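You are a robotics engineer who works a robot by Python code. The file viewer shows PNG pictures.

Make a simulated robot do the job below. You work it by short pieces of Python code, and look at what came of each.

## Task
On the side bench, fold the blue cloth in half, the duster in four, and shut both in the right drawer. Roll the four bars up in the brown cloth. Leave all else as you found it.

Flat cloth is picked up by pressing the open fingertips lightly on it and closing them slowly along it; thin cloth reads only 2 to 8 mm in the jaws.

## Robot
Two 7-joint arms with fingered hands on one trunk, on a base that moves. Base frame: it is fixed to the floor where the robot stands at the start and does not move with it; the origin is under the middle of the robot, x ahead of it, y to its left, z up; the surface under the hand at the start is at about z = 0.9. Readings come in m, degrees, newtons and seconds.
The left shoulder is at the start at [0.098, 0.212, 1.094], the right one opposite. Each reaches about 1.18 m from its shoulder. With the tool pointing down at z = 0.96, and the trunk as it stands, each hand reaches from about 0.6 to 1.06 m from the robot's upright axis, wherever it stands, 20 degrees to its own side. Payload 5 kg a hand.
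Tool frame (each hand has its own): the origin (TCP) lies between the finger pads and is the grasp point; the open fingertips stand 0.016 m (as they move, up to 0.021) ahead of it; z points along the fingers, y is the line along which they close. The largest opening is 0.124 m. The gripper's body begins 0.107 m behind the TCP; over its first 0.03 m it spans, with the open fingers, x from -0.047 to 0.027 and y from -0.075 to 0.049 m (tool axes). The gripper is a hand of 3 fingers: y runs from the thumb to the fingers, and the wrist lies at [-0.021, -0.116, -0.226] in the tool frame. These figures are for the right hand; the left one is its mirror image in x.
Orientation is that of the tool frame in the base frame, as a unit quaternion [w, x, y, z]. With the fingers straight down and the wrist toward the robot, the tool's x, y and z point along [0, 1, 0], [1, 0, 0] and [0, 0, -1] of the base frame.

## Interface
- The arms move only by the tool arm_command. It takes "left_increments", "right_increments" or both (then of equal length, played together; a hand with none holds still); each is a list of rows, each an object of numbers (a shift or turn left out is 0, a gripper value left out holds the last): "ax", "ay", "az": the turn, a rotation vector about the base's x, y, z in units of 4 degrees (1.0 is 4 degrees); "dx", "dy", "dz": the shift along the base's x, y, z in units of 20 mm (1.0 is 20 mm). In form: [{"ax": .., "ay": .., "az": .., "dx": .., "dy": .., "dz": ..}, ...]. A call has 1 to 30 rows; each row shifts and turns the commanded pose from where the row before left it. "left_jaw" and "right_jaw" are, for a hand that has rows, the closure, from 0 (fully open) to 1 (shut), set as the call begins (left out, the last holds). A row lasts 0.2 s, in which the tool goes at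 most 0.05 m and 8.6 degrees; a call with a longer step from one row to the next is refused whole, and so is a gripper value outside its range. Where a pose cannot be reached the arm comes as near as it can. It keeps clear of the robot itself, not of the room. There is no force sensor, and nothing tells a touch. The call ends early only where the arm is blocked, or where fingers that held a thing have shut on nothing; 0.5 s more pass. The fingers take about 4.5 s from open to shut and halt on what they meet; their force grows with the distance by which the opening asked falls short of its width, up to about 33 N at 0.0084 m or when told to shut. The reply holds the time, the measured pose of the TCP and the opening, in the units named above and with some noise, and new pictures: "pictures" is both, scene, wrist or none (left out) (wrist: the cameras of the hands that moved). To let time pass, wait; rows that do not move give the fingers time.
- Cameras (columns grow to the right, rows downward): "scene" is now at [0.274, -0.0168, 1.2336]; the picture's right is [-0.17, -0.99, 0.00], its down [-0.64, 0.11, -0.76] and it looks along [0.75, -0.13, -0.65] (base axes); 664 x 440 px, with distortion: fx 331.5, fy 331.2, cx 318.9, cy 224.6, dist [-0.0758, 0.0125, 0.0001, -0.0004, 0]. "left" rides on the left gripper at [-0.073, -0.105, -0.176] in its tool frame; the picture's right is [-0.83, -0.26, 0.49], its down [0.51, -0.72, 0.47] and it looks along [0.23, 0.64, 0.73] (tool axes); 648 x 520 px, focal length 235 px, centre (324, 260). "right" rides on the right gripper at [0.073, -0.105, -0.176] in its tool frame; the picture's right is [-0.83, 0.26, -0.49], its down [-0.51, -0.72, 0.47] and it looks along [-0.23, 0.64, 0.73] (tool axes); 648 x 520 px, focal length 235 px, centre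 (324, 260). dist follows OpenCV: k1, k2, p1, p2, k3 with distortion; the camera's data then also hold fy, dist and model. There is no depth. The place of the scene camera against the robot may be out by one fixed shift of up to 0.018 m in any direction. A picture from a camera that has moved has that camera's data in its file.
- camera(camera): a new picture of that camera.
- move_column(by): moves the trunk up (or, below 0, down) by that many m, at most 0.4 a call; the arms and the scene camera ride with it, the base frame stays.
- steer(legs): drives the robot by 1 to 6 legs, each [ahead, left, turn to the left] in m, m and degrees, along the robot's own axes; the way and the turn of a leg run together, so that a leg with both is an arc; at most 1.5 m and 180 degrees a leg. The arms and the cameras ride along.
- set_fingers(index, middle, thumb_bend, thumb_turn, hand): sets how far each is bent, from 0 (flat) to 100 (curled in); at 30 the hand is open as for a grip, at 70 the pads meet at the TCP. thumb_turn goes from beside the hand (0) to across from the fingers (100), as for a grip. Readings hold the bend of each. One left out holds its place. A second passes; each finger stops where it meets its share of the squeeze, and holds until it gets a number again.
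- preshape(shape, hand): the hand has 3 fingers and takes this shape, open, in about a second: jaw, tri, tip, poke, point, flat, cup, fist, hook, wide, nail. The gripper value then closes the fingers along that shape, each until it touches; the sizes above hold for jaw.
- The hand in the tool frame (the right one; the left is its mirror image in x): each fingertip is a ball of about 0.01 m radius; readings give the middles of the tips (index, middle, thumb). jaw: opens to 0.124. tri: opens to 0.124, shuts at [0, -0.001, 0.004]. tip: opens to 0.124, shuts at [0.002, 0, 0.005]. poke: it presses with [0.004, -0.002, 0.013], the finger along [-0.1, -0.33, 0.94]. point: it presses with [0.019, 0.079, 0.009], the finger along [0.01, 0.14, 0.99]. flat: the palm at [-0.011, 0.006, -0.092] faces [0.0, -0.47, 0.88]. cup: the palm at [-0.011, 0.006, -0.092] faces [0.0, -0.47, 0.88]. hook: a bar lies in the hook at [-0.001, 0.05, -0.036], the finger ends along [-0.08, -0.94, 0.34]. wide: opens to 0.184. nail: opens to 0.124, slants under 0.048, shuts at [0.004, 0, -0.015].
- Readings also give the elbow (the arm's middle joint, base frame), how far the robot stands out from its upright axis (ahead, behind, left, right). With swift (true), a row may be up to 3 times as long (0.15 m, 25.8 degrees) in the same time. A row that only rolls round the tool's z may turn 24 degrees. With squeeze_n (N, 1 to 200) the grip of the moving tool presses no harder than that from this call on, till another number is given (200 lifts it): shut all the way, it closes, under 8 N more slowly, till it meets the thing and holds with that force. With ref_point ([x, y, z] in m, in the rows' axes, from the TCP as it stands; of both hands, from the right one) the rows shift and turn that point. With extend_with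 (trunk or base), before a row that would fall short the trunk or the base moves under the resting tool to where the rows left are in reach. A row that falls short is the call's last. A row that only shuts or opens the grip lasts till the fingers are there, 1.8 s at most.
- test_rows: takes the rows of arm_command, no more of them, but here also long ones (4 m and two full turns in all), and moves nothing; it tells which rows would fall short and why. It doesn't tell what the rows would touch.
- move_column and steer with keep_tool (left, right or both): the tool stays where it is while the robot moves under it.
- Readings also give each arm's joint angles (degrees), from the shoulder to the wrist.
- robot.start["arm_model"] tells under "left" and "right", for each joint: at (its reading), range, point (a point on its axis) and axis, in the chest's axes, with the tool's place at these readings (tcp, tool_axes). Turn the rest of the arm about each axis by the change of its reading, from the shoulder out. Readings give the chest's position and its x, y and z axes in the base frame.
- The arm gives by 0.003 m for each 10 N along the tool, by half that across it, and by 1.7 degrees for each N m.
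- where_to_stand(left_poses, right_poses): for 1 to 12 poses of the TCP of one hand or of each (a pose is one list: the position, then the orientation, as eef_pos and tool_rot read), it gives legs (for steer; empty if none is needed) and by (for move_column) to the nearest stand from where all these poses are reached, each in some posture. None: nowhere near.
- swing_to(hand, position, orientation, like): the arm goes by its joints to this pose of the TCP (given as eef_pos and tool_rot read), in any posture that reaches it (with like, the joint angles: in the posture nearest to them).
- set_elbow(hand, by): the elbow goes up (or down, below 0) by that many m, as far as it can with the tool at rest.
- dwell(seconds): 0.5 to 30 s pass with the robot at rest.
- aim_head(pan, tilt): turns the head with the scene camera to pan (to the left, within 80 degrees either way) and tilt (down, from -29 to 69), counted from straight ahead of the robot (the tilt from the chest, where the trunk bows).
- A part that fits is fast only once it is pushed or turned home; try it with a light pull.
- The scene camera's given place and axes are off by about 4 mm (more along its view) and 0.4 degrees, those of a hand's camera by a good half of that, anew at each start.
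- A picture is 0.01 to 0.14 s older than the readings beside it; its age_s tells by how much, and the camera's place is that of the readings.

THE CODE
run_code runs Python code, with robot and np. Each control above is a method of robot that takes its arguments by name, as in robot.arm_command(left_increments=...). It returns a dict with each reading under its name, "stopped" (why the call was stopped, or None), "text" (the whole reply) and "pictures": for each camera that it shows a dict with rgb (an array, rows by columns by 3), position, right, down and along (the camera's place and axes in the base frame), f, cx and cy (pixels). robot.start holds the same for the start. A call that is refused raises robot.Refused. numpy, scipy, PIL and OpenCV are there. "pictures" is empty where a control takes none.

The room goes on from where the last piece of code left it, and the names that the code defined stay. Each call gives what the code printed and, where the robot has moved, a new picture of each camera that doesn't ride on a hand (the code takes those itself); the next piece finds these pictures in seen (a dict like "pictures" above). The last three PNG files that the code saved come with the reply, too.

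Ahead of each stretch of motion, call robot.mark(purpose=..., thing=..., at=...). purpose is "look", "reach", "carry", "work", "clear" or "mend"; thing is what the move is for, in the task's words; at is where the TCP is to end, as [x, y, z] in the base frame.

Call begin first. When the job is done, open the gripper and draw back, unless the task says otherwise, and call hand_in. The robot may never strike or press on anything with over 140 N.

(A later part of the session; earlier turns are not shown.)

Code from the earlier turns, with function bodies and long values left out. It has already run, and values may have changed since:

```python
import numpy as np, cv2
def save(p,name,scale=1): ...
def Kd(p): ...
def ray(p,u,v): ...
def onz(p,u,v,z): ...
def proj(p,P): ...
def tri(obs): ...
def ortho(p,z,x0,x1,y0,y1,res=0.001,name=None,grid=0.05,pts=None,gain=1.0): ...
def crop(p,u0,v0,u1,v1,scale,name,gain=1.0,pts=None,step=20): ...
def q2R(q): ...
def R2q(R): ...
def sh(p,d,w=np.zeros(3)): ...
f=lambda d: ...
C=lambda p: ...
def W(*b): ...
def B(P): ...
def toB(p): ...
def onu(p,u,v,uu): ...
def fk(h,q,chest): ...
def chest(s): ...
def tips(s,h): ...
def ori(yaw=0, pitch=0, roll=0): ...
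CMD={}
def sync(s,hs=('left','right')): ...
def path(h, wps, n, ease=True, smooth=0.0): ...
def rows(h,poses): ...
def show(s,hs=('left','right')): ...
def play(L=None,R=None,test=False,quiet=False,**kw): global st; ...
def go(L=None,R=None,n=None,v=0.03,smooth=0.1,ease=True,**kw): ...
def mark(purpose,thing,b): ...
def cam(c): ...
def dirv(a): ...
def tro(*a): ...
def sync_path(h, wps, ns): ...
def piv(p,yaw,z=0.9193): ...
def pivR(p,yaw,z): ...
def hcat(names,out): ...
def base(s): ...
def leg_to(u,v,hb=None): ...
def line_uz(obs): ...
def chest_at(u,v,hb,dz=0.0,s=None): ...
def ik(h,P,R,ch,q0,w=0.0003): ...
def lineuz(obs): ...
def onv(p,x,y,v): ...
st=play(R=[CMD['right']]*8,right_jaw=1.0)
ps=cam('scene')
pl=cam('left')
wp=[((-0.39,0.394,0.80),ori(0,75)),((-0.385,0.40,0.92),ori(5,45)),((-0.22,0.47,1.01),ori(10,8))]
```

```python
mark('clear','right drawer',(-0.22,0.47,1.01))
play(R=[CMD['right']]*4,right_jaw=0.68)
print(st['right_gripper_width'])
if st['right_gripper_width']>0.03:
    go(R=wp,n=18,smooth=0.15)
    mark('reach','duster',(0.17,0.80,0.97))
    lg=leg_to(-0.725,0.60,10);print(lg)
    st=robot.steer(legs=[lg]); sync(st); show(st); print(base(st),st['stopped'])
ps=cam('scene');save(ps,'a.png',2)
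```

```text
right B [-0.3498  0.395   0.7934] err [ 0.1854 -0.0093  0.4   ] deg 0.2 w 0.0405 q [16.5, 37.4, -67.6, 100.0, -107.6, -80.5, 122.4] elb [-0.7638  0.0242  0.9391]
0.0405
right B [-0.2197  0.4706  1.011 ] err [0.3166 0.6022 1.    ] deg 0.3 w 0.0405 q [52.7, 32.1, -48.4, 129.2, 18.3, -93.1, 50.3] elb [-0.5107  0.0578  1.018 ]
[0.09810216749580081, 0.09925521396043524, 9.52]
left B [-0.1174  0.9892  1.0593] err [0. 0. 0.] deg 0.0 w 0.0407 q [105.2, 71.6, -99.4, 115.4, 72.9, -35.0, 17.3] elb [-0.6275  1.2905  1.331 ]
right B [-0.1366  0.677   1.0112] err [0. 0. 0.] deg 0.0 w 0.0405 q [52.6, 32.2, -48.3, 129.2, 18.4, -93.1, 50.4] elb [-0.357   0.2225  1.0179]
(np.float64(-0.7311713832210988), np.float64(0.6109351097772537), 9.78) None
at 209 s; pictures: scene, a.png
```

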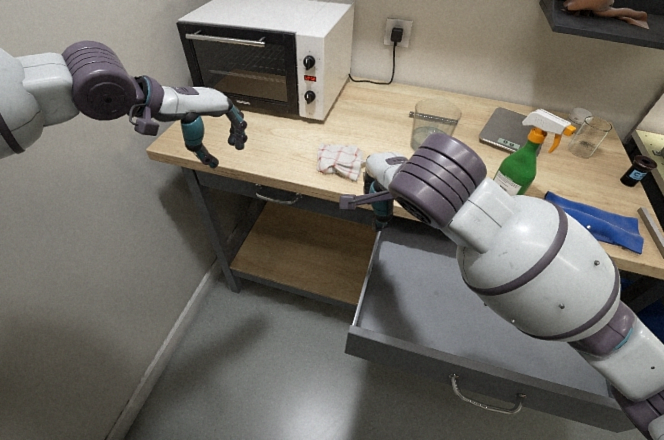

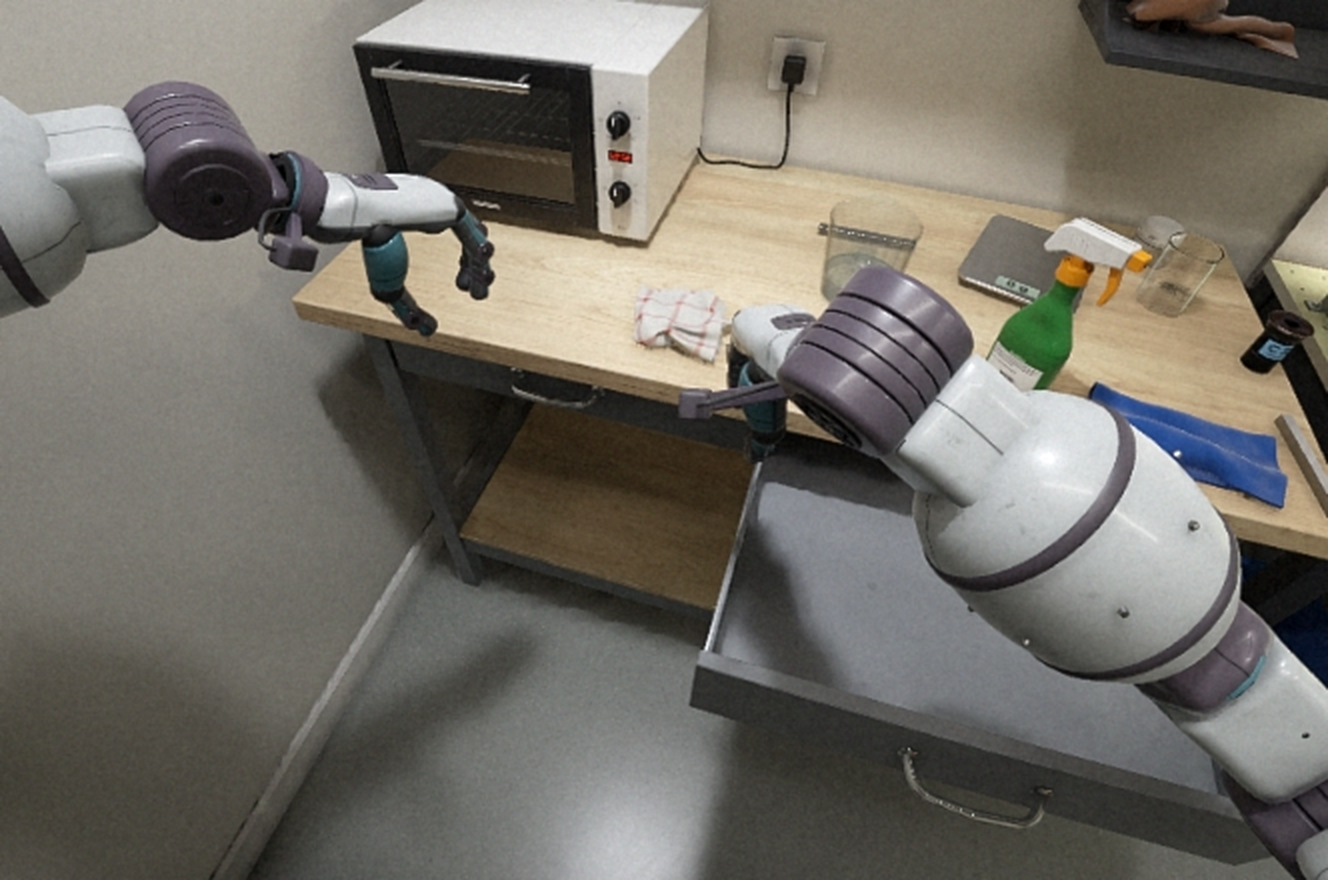

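```python
mark('reach','duster',(0.165,0.80,0.975))
go(L=[((0.08,0.85,1.01),ori(-12,4)),((0.165,0.80,0.975),ori(-5,0))],n=13,smooth=0.25,left_jaw=0.68)
pl=cam('left');pr=cam('right');ps=cam('scene')
crop(pl,230,220,480,470,4,'a.png',0.9)
ortho(pl,0.908,0.0,0.24,0.68,0.92,0.00025,'b.png',grid=0.02)
ortho(pr,0.908,0.0,0.24,0.68,0.92,0.00025,'c.png',grid=0.02,gain=1.5)
```

```text
left B [0.1654 0.8012 0.9749] err [ 0.3677  1.1946 -0.1   ] deg 0.2 w 0.0393 q [99.8, 23.9, -97.4, 69.0, 64.4, -48.7, 42.1] elb [-0.3197  1.0584  1.287 ]
at 212 s; pictures: scene, a.png, b.png, c.png
```

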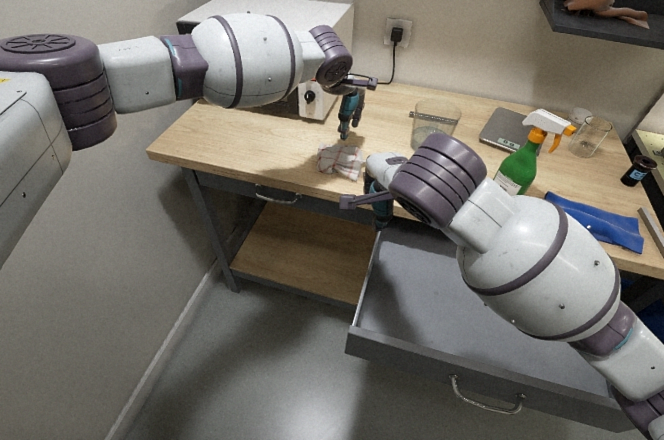

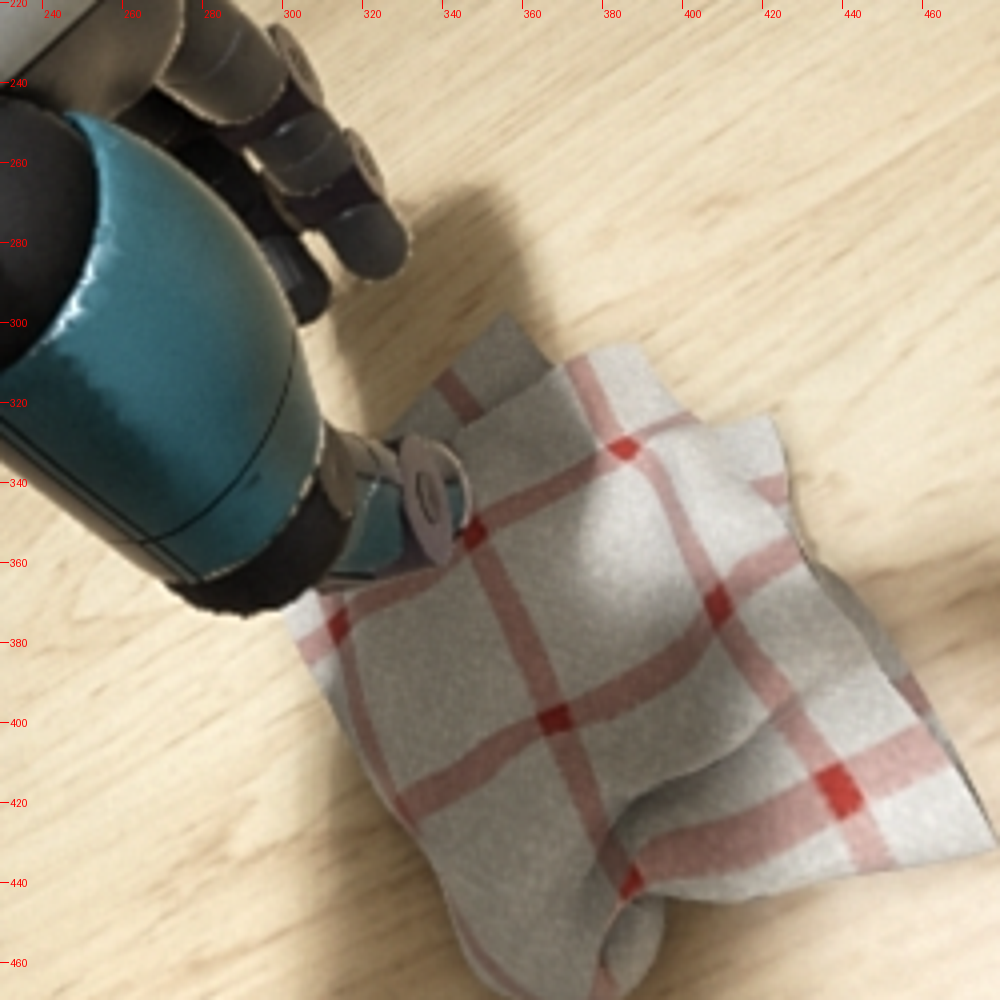

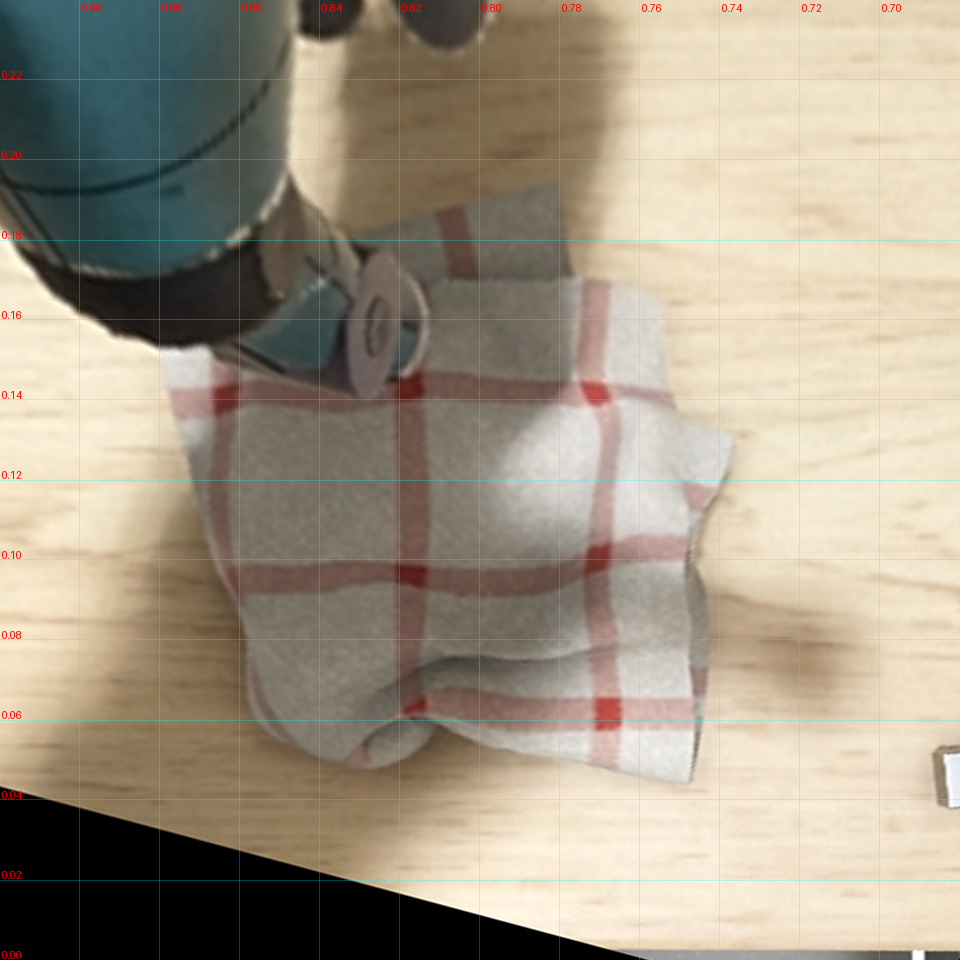

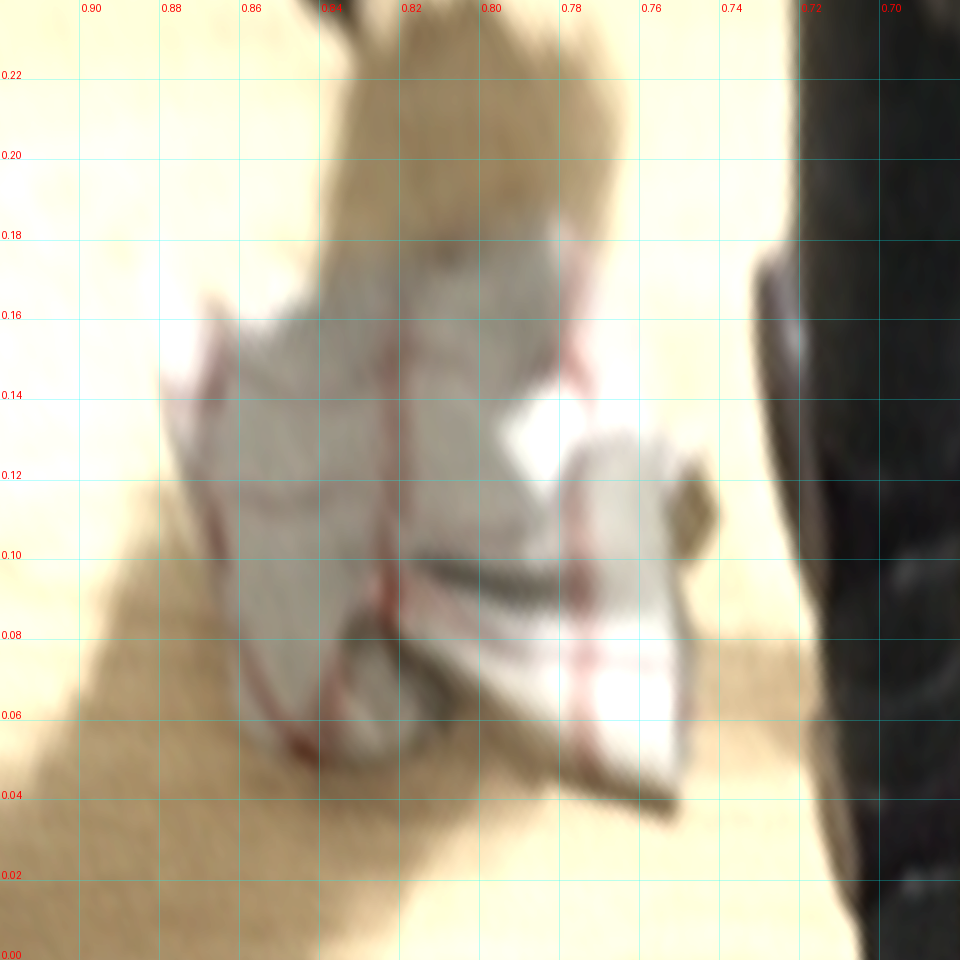

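```python
mark('mend','duster',(0.177,0.803,0.913))
go(L=[((0.177,0.803,0.935),ori(0,-4)),((0.177,0.803,0.916),None)],n=6)
for k in range(3):
    e=(st['left_eef_pos'][2]-CMD['left'][0][2])
    if e>0.0015: break
    go(L=[(B(CMD['left'][0])-[0,0,0.002],None)],n=1)
pl=cam('left');crop(pl,230,220,480,470,4,'a.png',0.9)
print(B(tips(st,'left')))
go(L=[((0.28,0.80,0.935),ori(0,8))],n=8,test=True)
```

```text
left B [0.1775 0.804  0.9169] err [0.4617 1.0471 0.9   ] deg 0.1 w 0.0393 q [96.3, 18.9, -98.2, 59.5, 65.6, -49.3, 42.5] elb [-0.3051  1.0206  1.259 ]
left B [0.1776 0.8041 0.9159] err [0.5603 1.0637 1.9   ] deg 0.1 w 0.0412 q [96.2, 18.9, -98.1, 59.5, 65.4, -49.1, 42.6] elb [-0.305   1.0195  1.2581]
[[0.2064 0.7953 0.9088]
 [0.2073 0.8199 0.909 ]
 [0.1465 0.8037 0.9153]]
every row is in reach
left fingertips at the last pose, as now bent (base frame): [[0.882, 0.292, 0.934], [0.886, 0.316, 0.934], [0.823, 0.31, 0.928]]
at 215 s; pictures: scene, a.png
```

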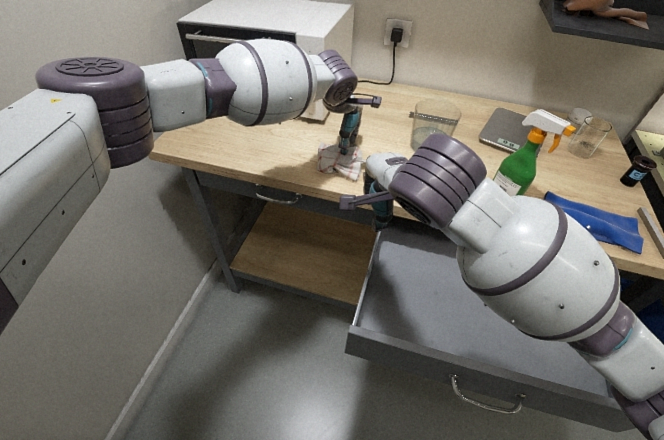

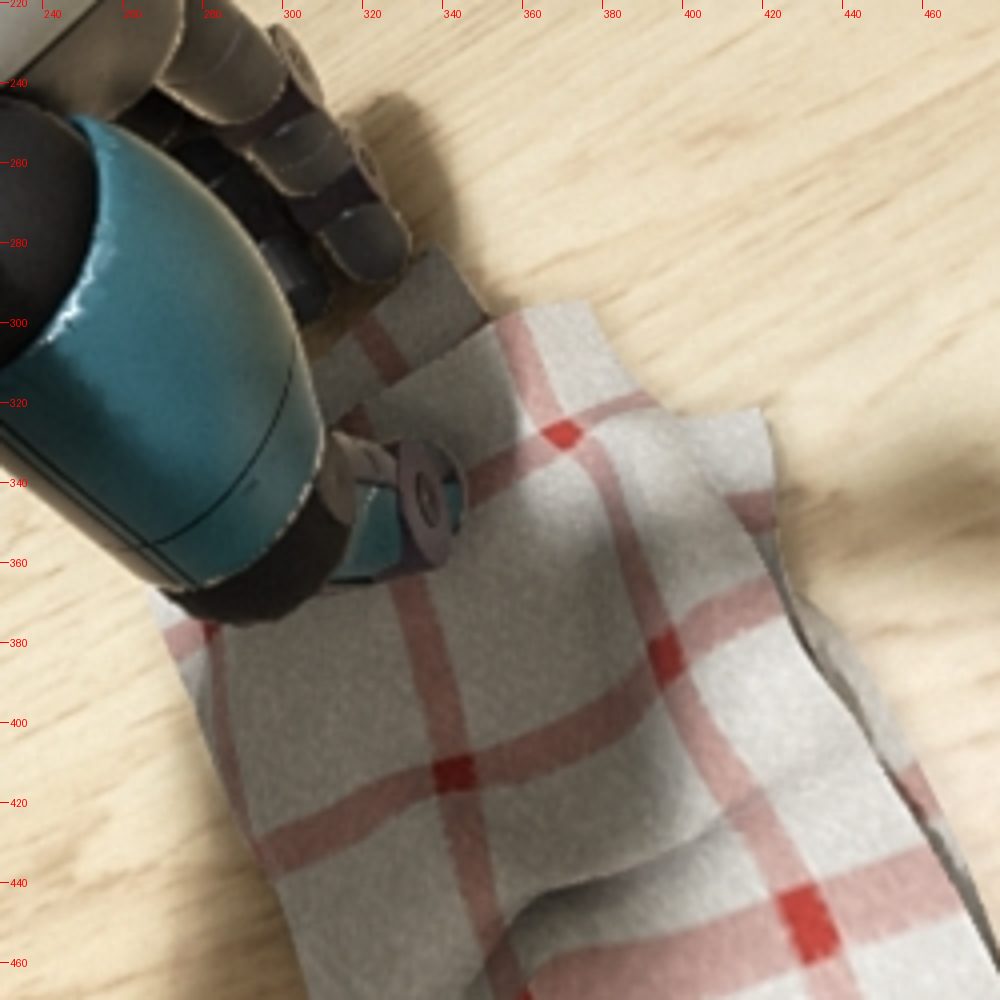

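```python
play(L=[CMD['left']]*9,left_jaw=1.0)
mark('mend','duster',(0.28,0.80,0.935))
go(L=[((0.20,0.803,0.928),None),((0.28,0.80,0.935),ori(0,6))],n=8)
pl=cam('left');pr=cam('right');ps=cam('scene')
crop(pl,230,220,520,520,3.5,'a.png',0.9)
crop(ps,290,100,400,200,9,'b.png',1.0,step=10)
save(pr,'c.png',2)
```

```text
left B [0.1771 0.8037 0.9165] err [0.1172 0.6847 2.5   ] deg 0.1 w 0.0 q [96.2, 18.8, -98.1, 59.4, 65.6, -49.3, 42.4] elb [-0.305   1.0195  1.2581]
left B [0.2799 0.8008 0.9346] err [-0.0615  0.7558 -0.4   ] deg 0.3 w 0.0 q [94.7, 7.8, -95.1, 36.2, 67.8, -37.8, 31.2] elb [-0.277   0.9319  1.244 ]
at 220 s; pictures: scene, a.png, b.png, c.png
```

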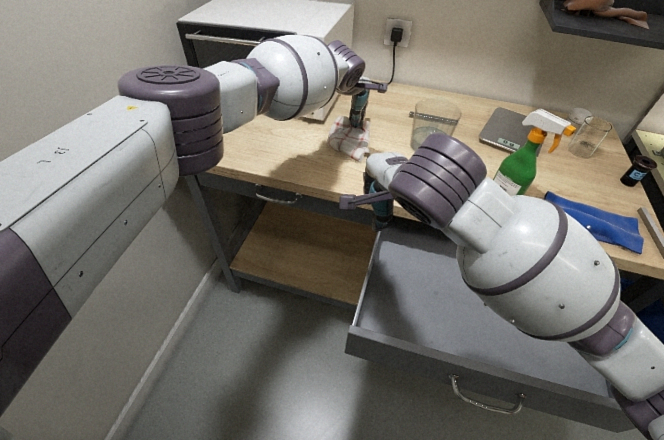

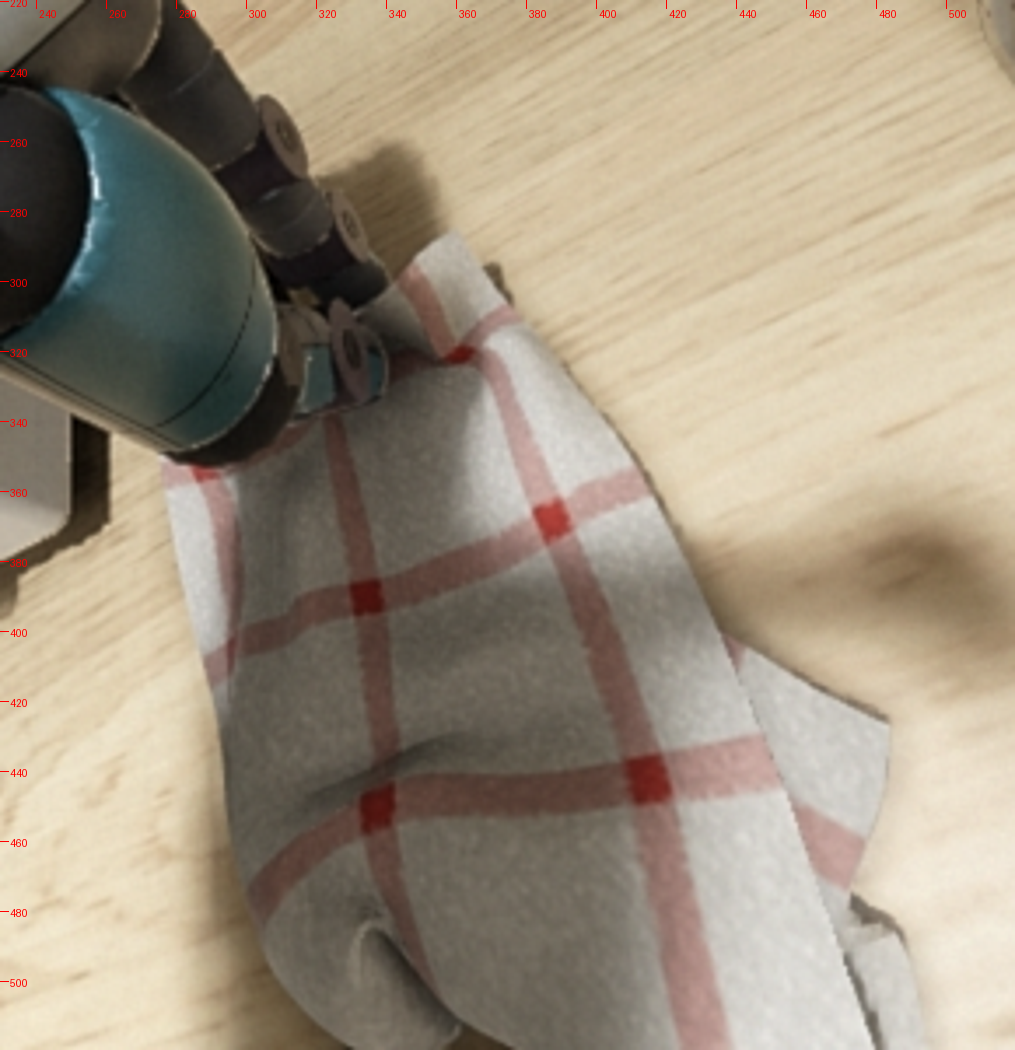

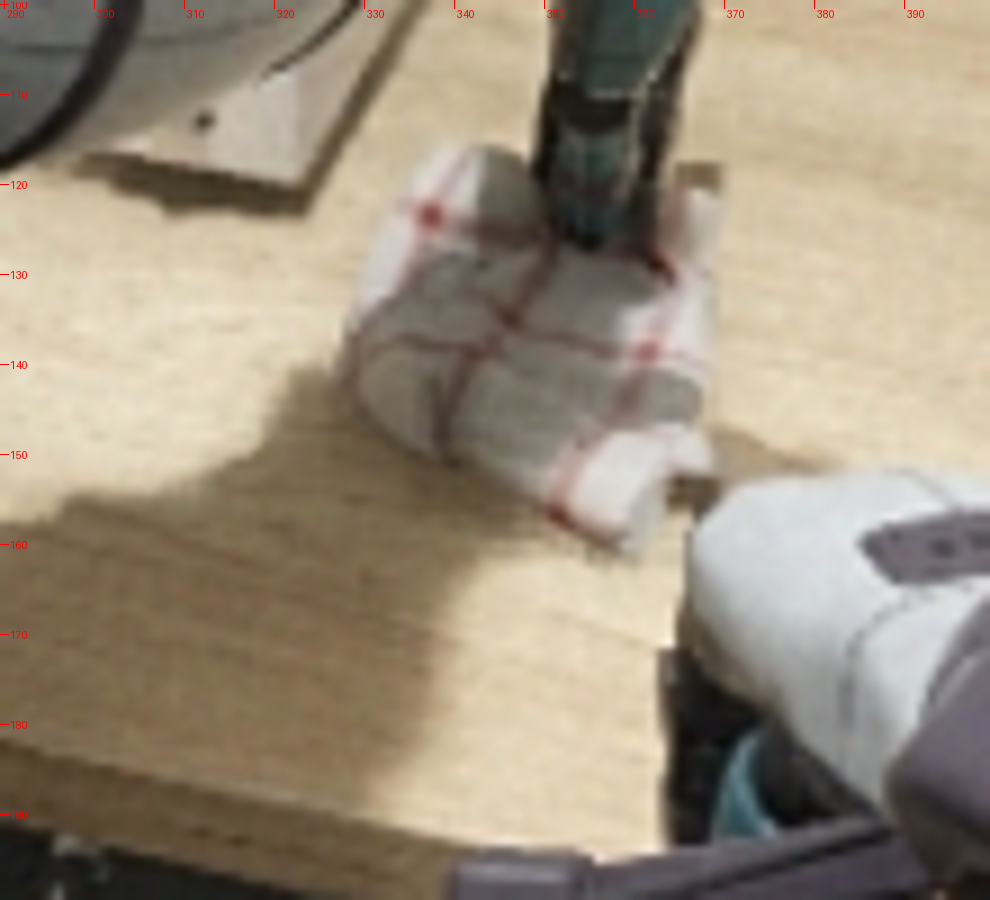

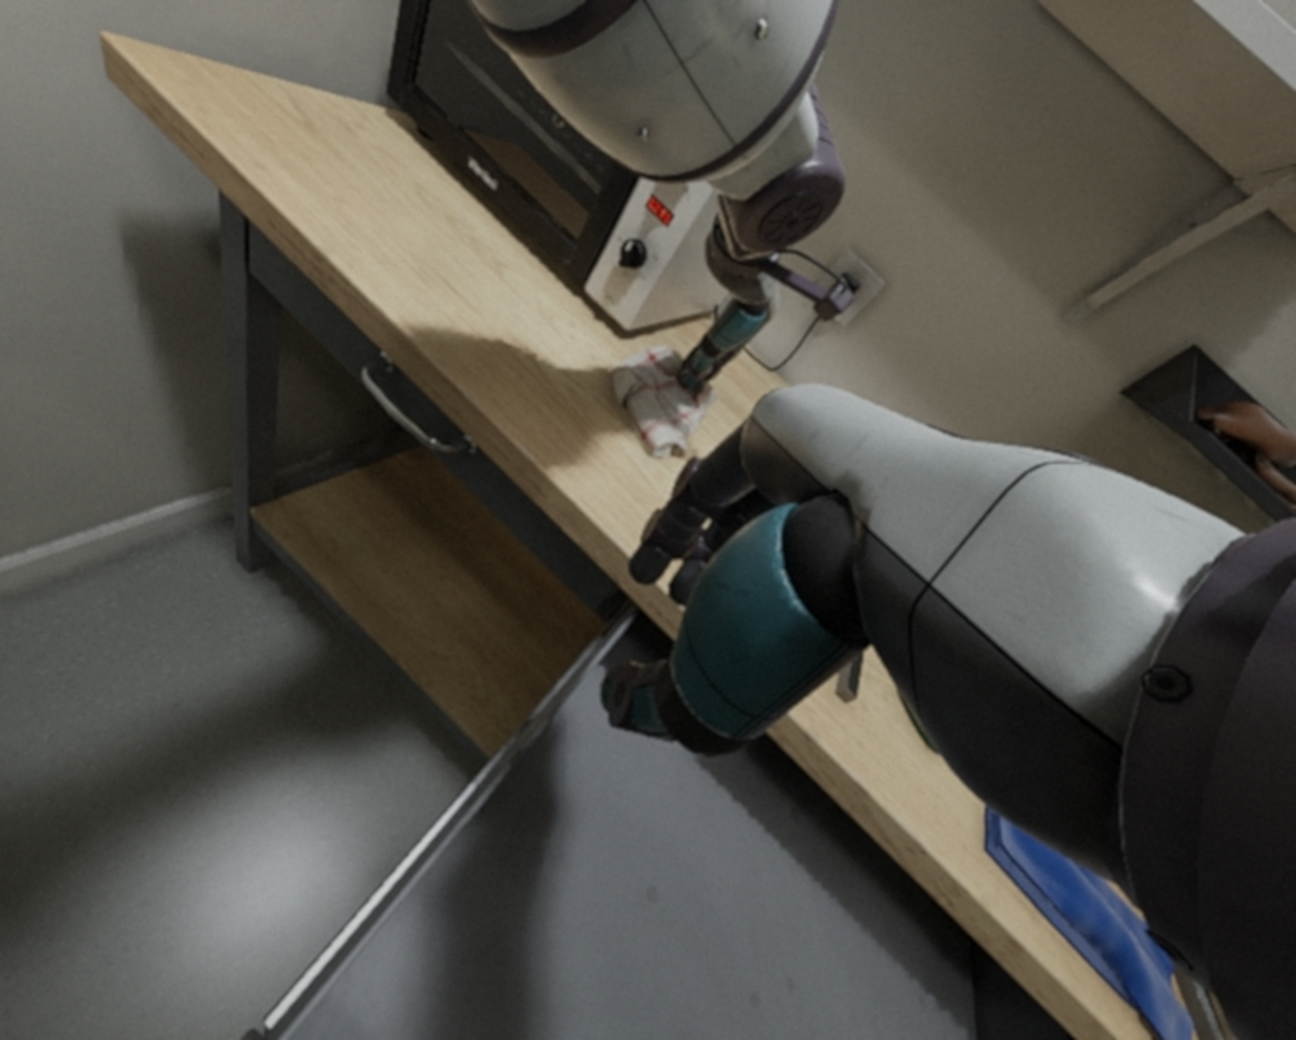

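```python
mark('mend','duster',(0.245,0.80,1.145))
go(L=[((0.25,0.80,1.0),ori(0,10)),((0.245,0.80,1.145),ori(0,15))],n=12)
pl=cam('left');pr=cam('right');ps=cam('scene')
crop(pl,230,220,520,520,3.5,'a.png',0.9)
crop(ps,290,20,420,170,6.5,'b.png',1.0,step=10)
crop(pr,290,90,450,250,6,'c.png',1.6,step=10)
```

```text
left B [0.2446 0.8013 1.145 ] err [-0.4413  1.275   0.    ] deg 0.1 w 0.0 q [108.1, 21.8, -95.6, 66.3, 56.4, -47.0, 50.8] elb [-0.3087  1.0421  1.356 ]
at 223 s; pictures: scene, a.png, b.png, c.png
```

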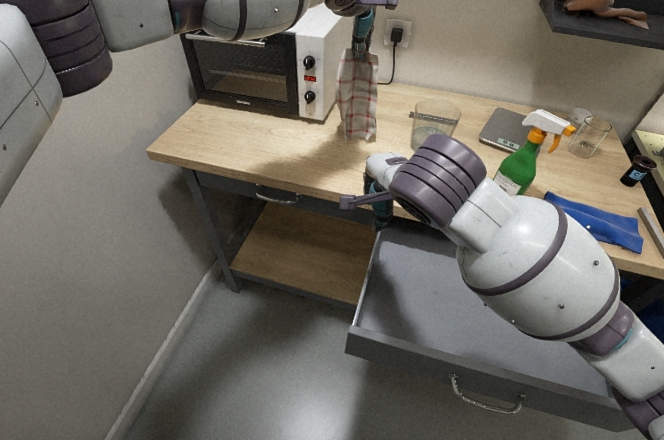

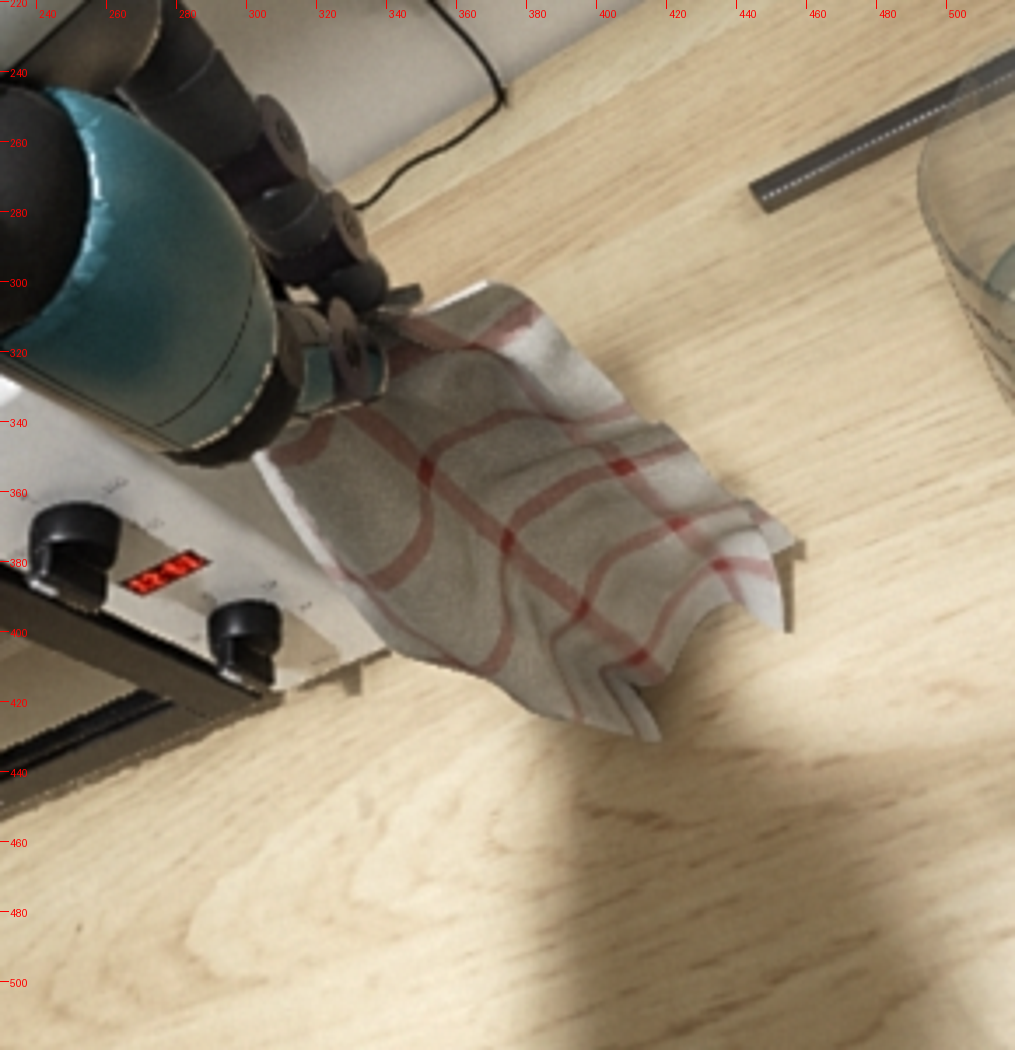

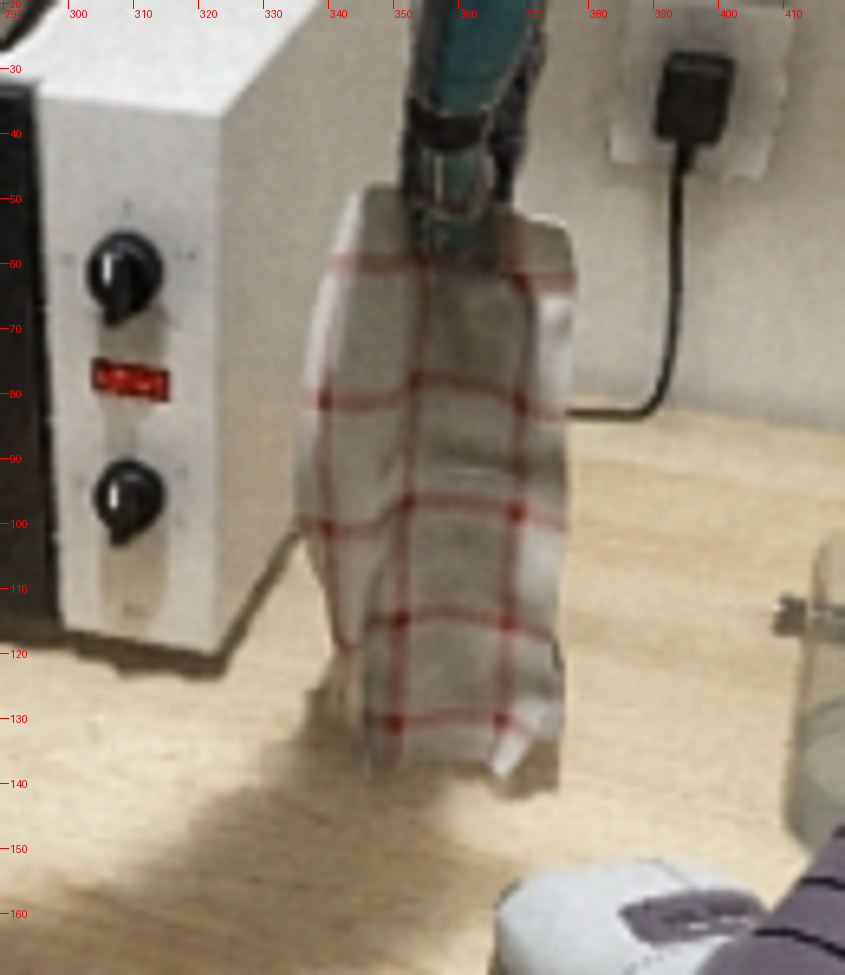

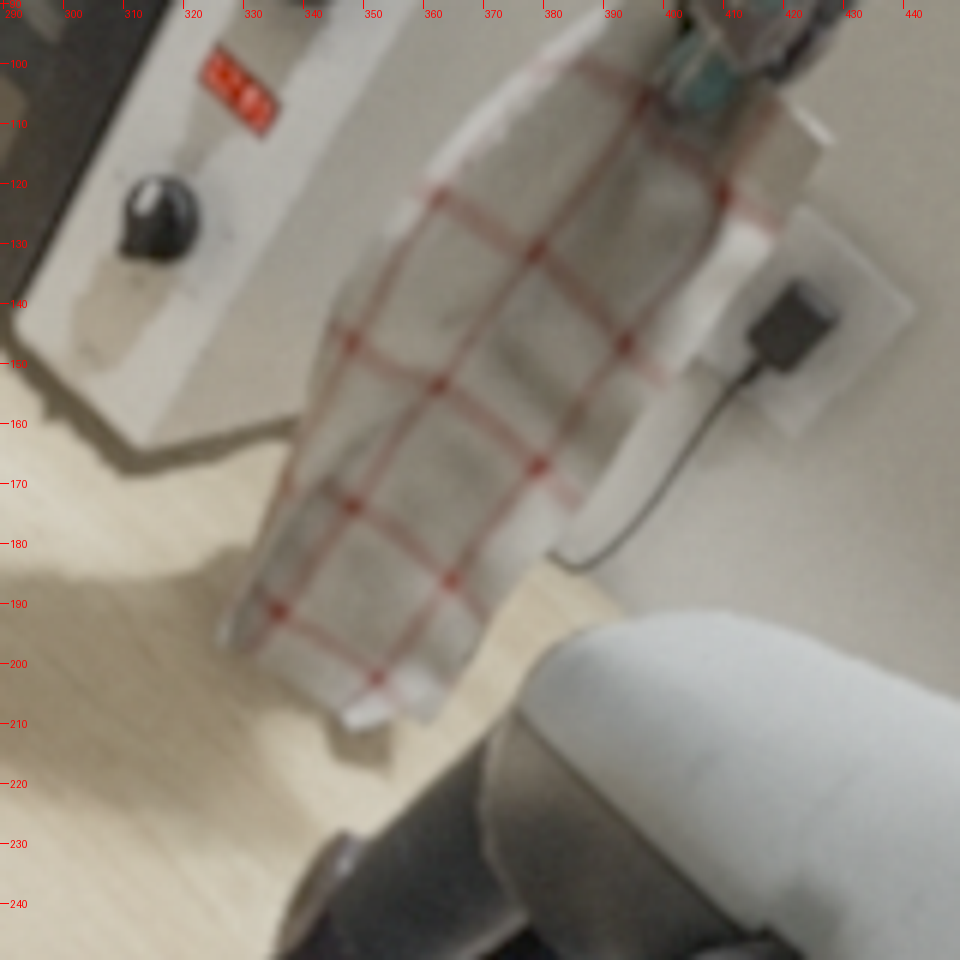

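```python
wp1=[((0.16,0.85,1.165),ori(-25,10)),((0.105,1.05,1.16),ori(-80,0))]
wp2=[((0.105,1.025,1.125),ori(-84,0)),((0.105,0.83,0.945),ori(-88,-10)),((0.105,0.80,0.922),ori(-88,-14))]
a=path('left',wp1,14,True,0.2); sv=CMD['left']; CMD['left']=a[-1]; b=path('left',wp2,16,True,0.08); CMD['left']=sv
play(L=a+b,test=True)
q=st['left_joint angles']
for P,R in (a+b)[::4]+[b[-1]]:
    q,e,pts=ik('left',B(P),R,chest(st),q); print(B(P).round(3),q.round(0),'%.4f'%e,'elb',pts[3].round(2),'wr',pts[5].round(2))
```

```text
every row is in reach
left fingertips at the last pose, as now bent (base frame): [[0.671, 0.332, 0.915], [0.695, 0.331, 0.918], [0.682, 0.347, 0.921]]
[0.234 0.807 1.148] [108.  24. -95.  68.  59. -46.  46.] 0.0000 elb [-0.32  1.06  1.36] wr [0.07 0.84 1.34]
[0.17  0.859 1.161] [105.  34. -85.  72.  84. -47.   5.] 0.0001 elb [-0.36  1.13  1.33] wr [0.04 0.94 1.36]
[0.131 0.957 1.162] [100.  34. -72.  58. 106. -68. -46.] 0.0001 elb [-0.37  1.13  1.31] wr [0.07 1.08 1.38]
[0.108 1.038 1.16 ] [103.  27. -71.  34. 111. -91. -79.] 0.0001 elb [-0.33  1.09  1.33] wr [0.1  1.16 1.38]
[0.105 1.021 1.123] [102.  25. -72.  31. 111. -94. -86.] 0.0000 elb [-0.32  1.07  1.32] wr [0.11 1.14 1.35]
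[0.105 0.95  1.056] [ 97.  25. -74.  42. 108. -86. -80.] 0.0000 elb [-0.32  1.06  1.28] wr [0.12 1.05 1.29]
[0.105 0.87  0.982] [ 93.  21. -77.  46. 104. -80. -76.] 0.0000 elb [-0.31  1.03  1.25] wr [0.12 0.95 1.22]
[0.105 0.81  0.93 ] [ 91.  15. -81.  46.  99. -76. -72.] 0.0000 elb [-0.3   0.99  1.23] wr [0.12 0.87 1.18]
[0.105 0.8   0.922] [ 91.  14. -81.  45.  98. -75. -71.] 0.0000 elb [-0.3   0.98  1.23] wr [0.12 0.86 1.17]
at 225 s; pictures: scene
```

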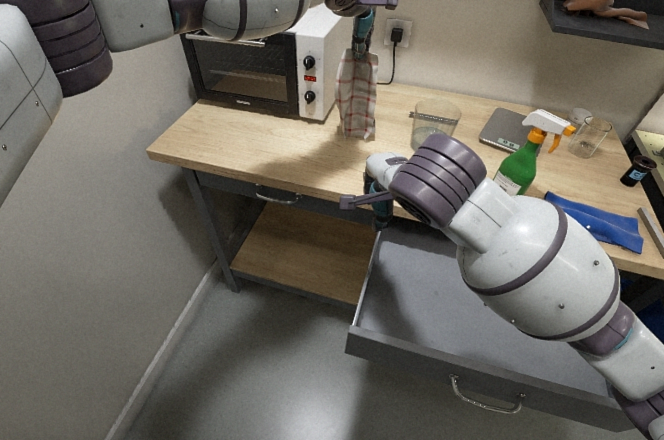

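```python
mark('mend','duster',(0.105,0.80,0.922))
play(L=a)
p1=cam('scene');p2=cam('right')
crop(p1,200,20,380,200,5,'c.png',1.0,step=10)
play(L=b)
pl=cam('left');pr=cam('right');ps=cam('scene')
ortho(ps,0.905,-0.02,0.26,0.72,1.12,0.0004,'a.png',grid=0.05)
ortho(pr,0.905,-0.02,0.26,0.72,1.12,0.0004,'b.png',grid=0.05,gain=1.3)
```

```text
left B [0.1048 1.0509 1.1597] err [-0.2331  0.8913 -0.3   ] deg 0.4 w 0.0 q [105.9, 25.5, -77.9, 27.3, 116.4, -93.8, -85.1] elb [-0.3235  1.0699  1.348 ]
left B [0.1048 0.8    0.9209] err [-0.1781  0.0016 -1.1   ] deg 0.4 w 0.0 q [93.9, 14.3, -88.8, 44.7, 105.6, -72.8, -72.1] elb [-0.2926  0.983   1.2431]
at 233 s; pictures: scene, c.png, a.png, b.png
```

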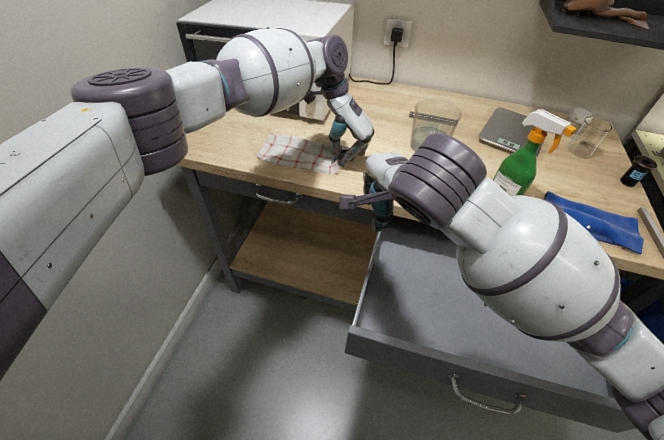

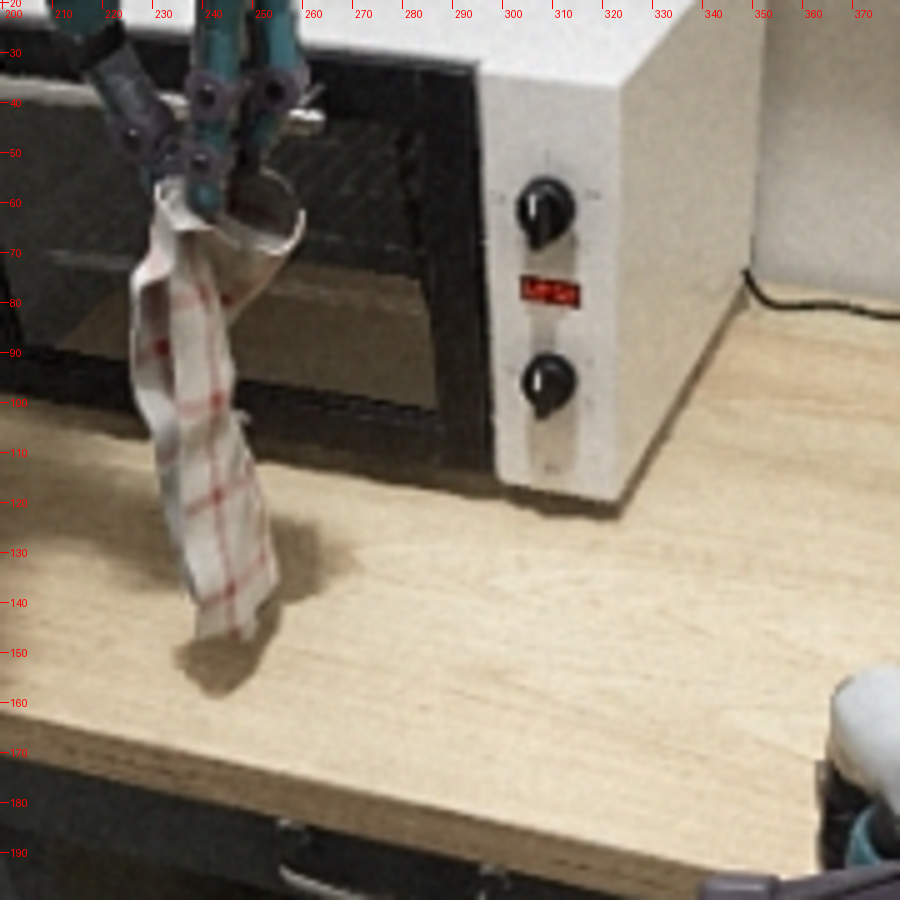

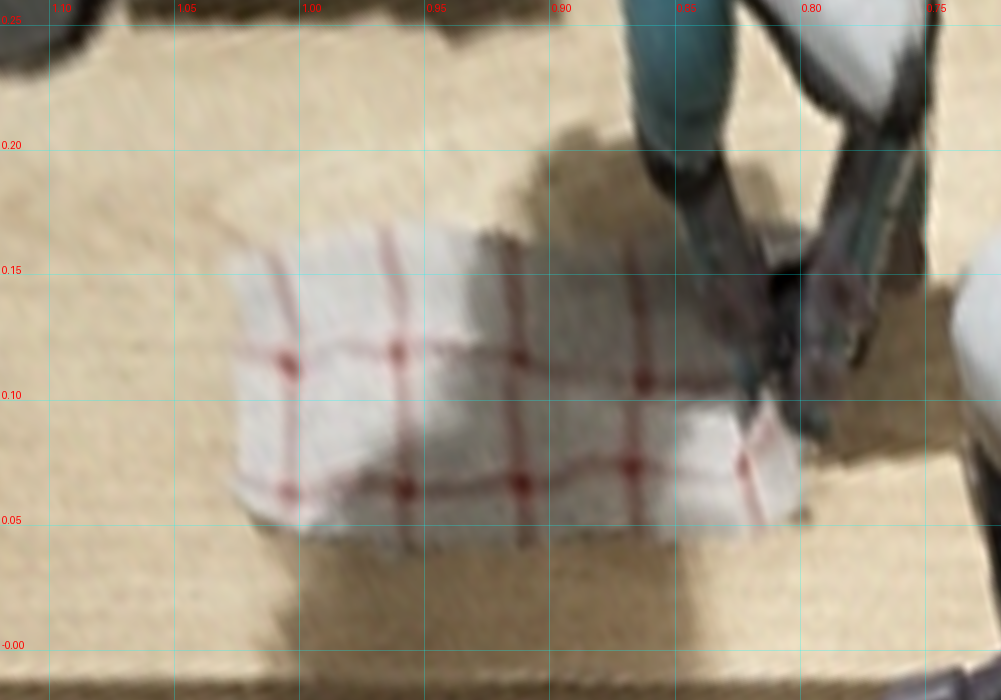

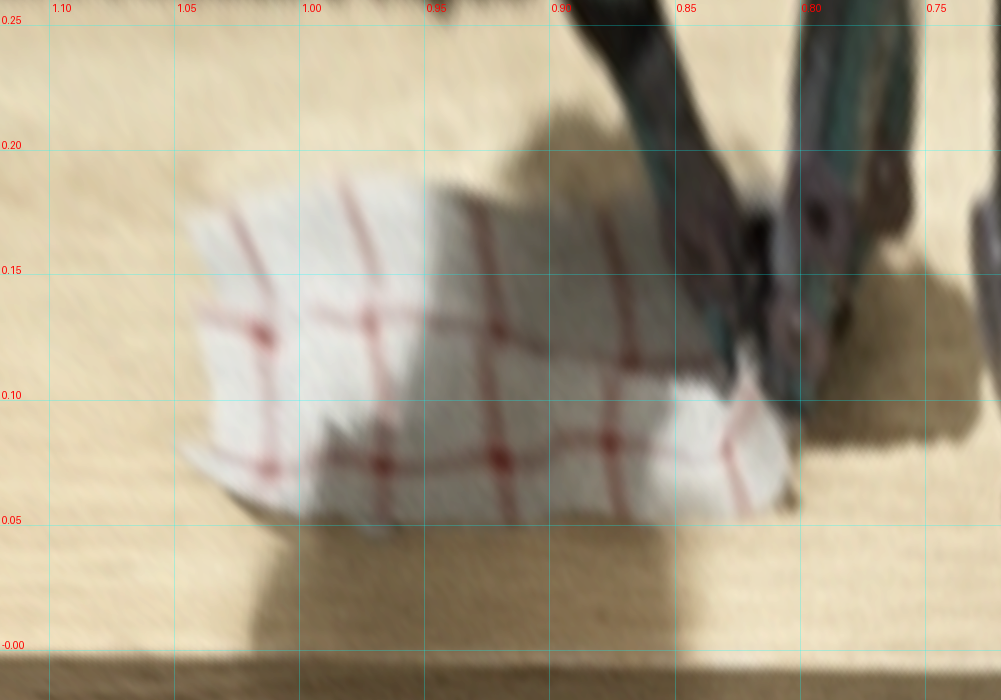

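```python
c=proj(ps,(0.1,0.95,0.905)).astype(int);crop(ps,c[0]-40,c[1]-30,c[0]+60,c[1]+35,11,'a.png',1.0,step=10)
# average several frames for less grain
def camavg(c,n=6):
    ps_=[cam(c) for _ in range(n)];p=dict(ps_[-1]);p['rgb']=np.mean([x['rgb'] for x in ps_],0).astype(np.uint8);return p
pr=camavg('right');c=proj(pr,(0.1,0.95,0.905)).astype(int);crop(pr,c[0]-45,c[1]-45,c[0]+55,c[1]+50,10,'b.png',1.2,step=10)
save(pl,'c.png',2)
```

```text
at 233 s; pictures: a.png, b.png, c.png
```

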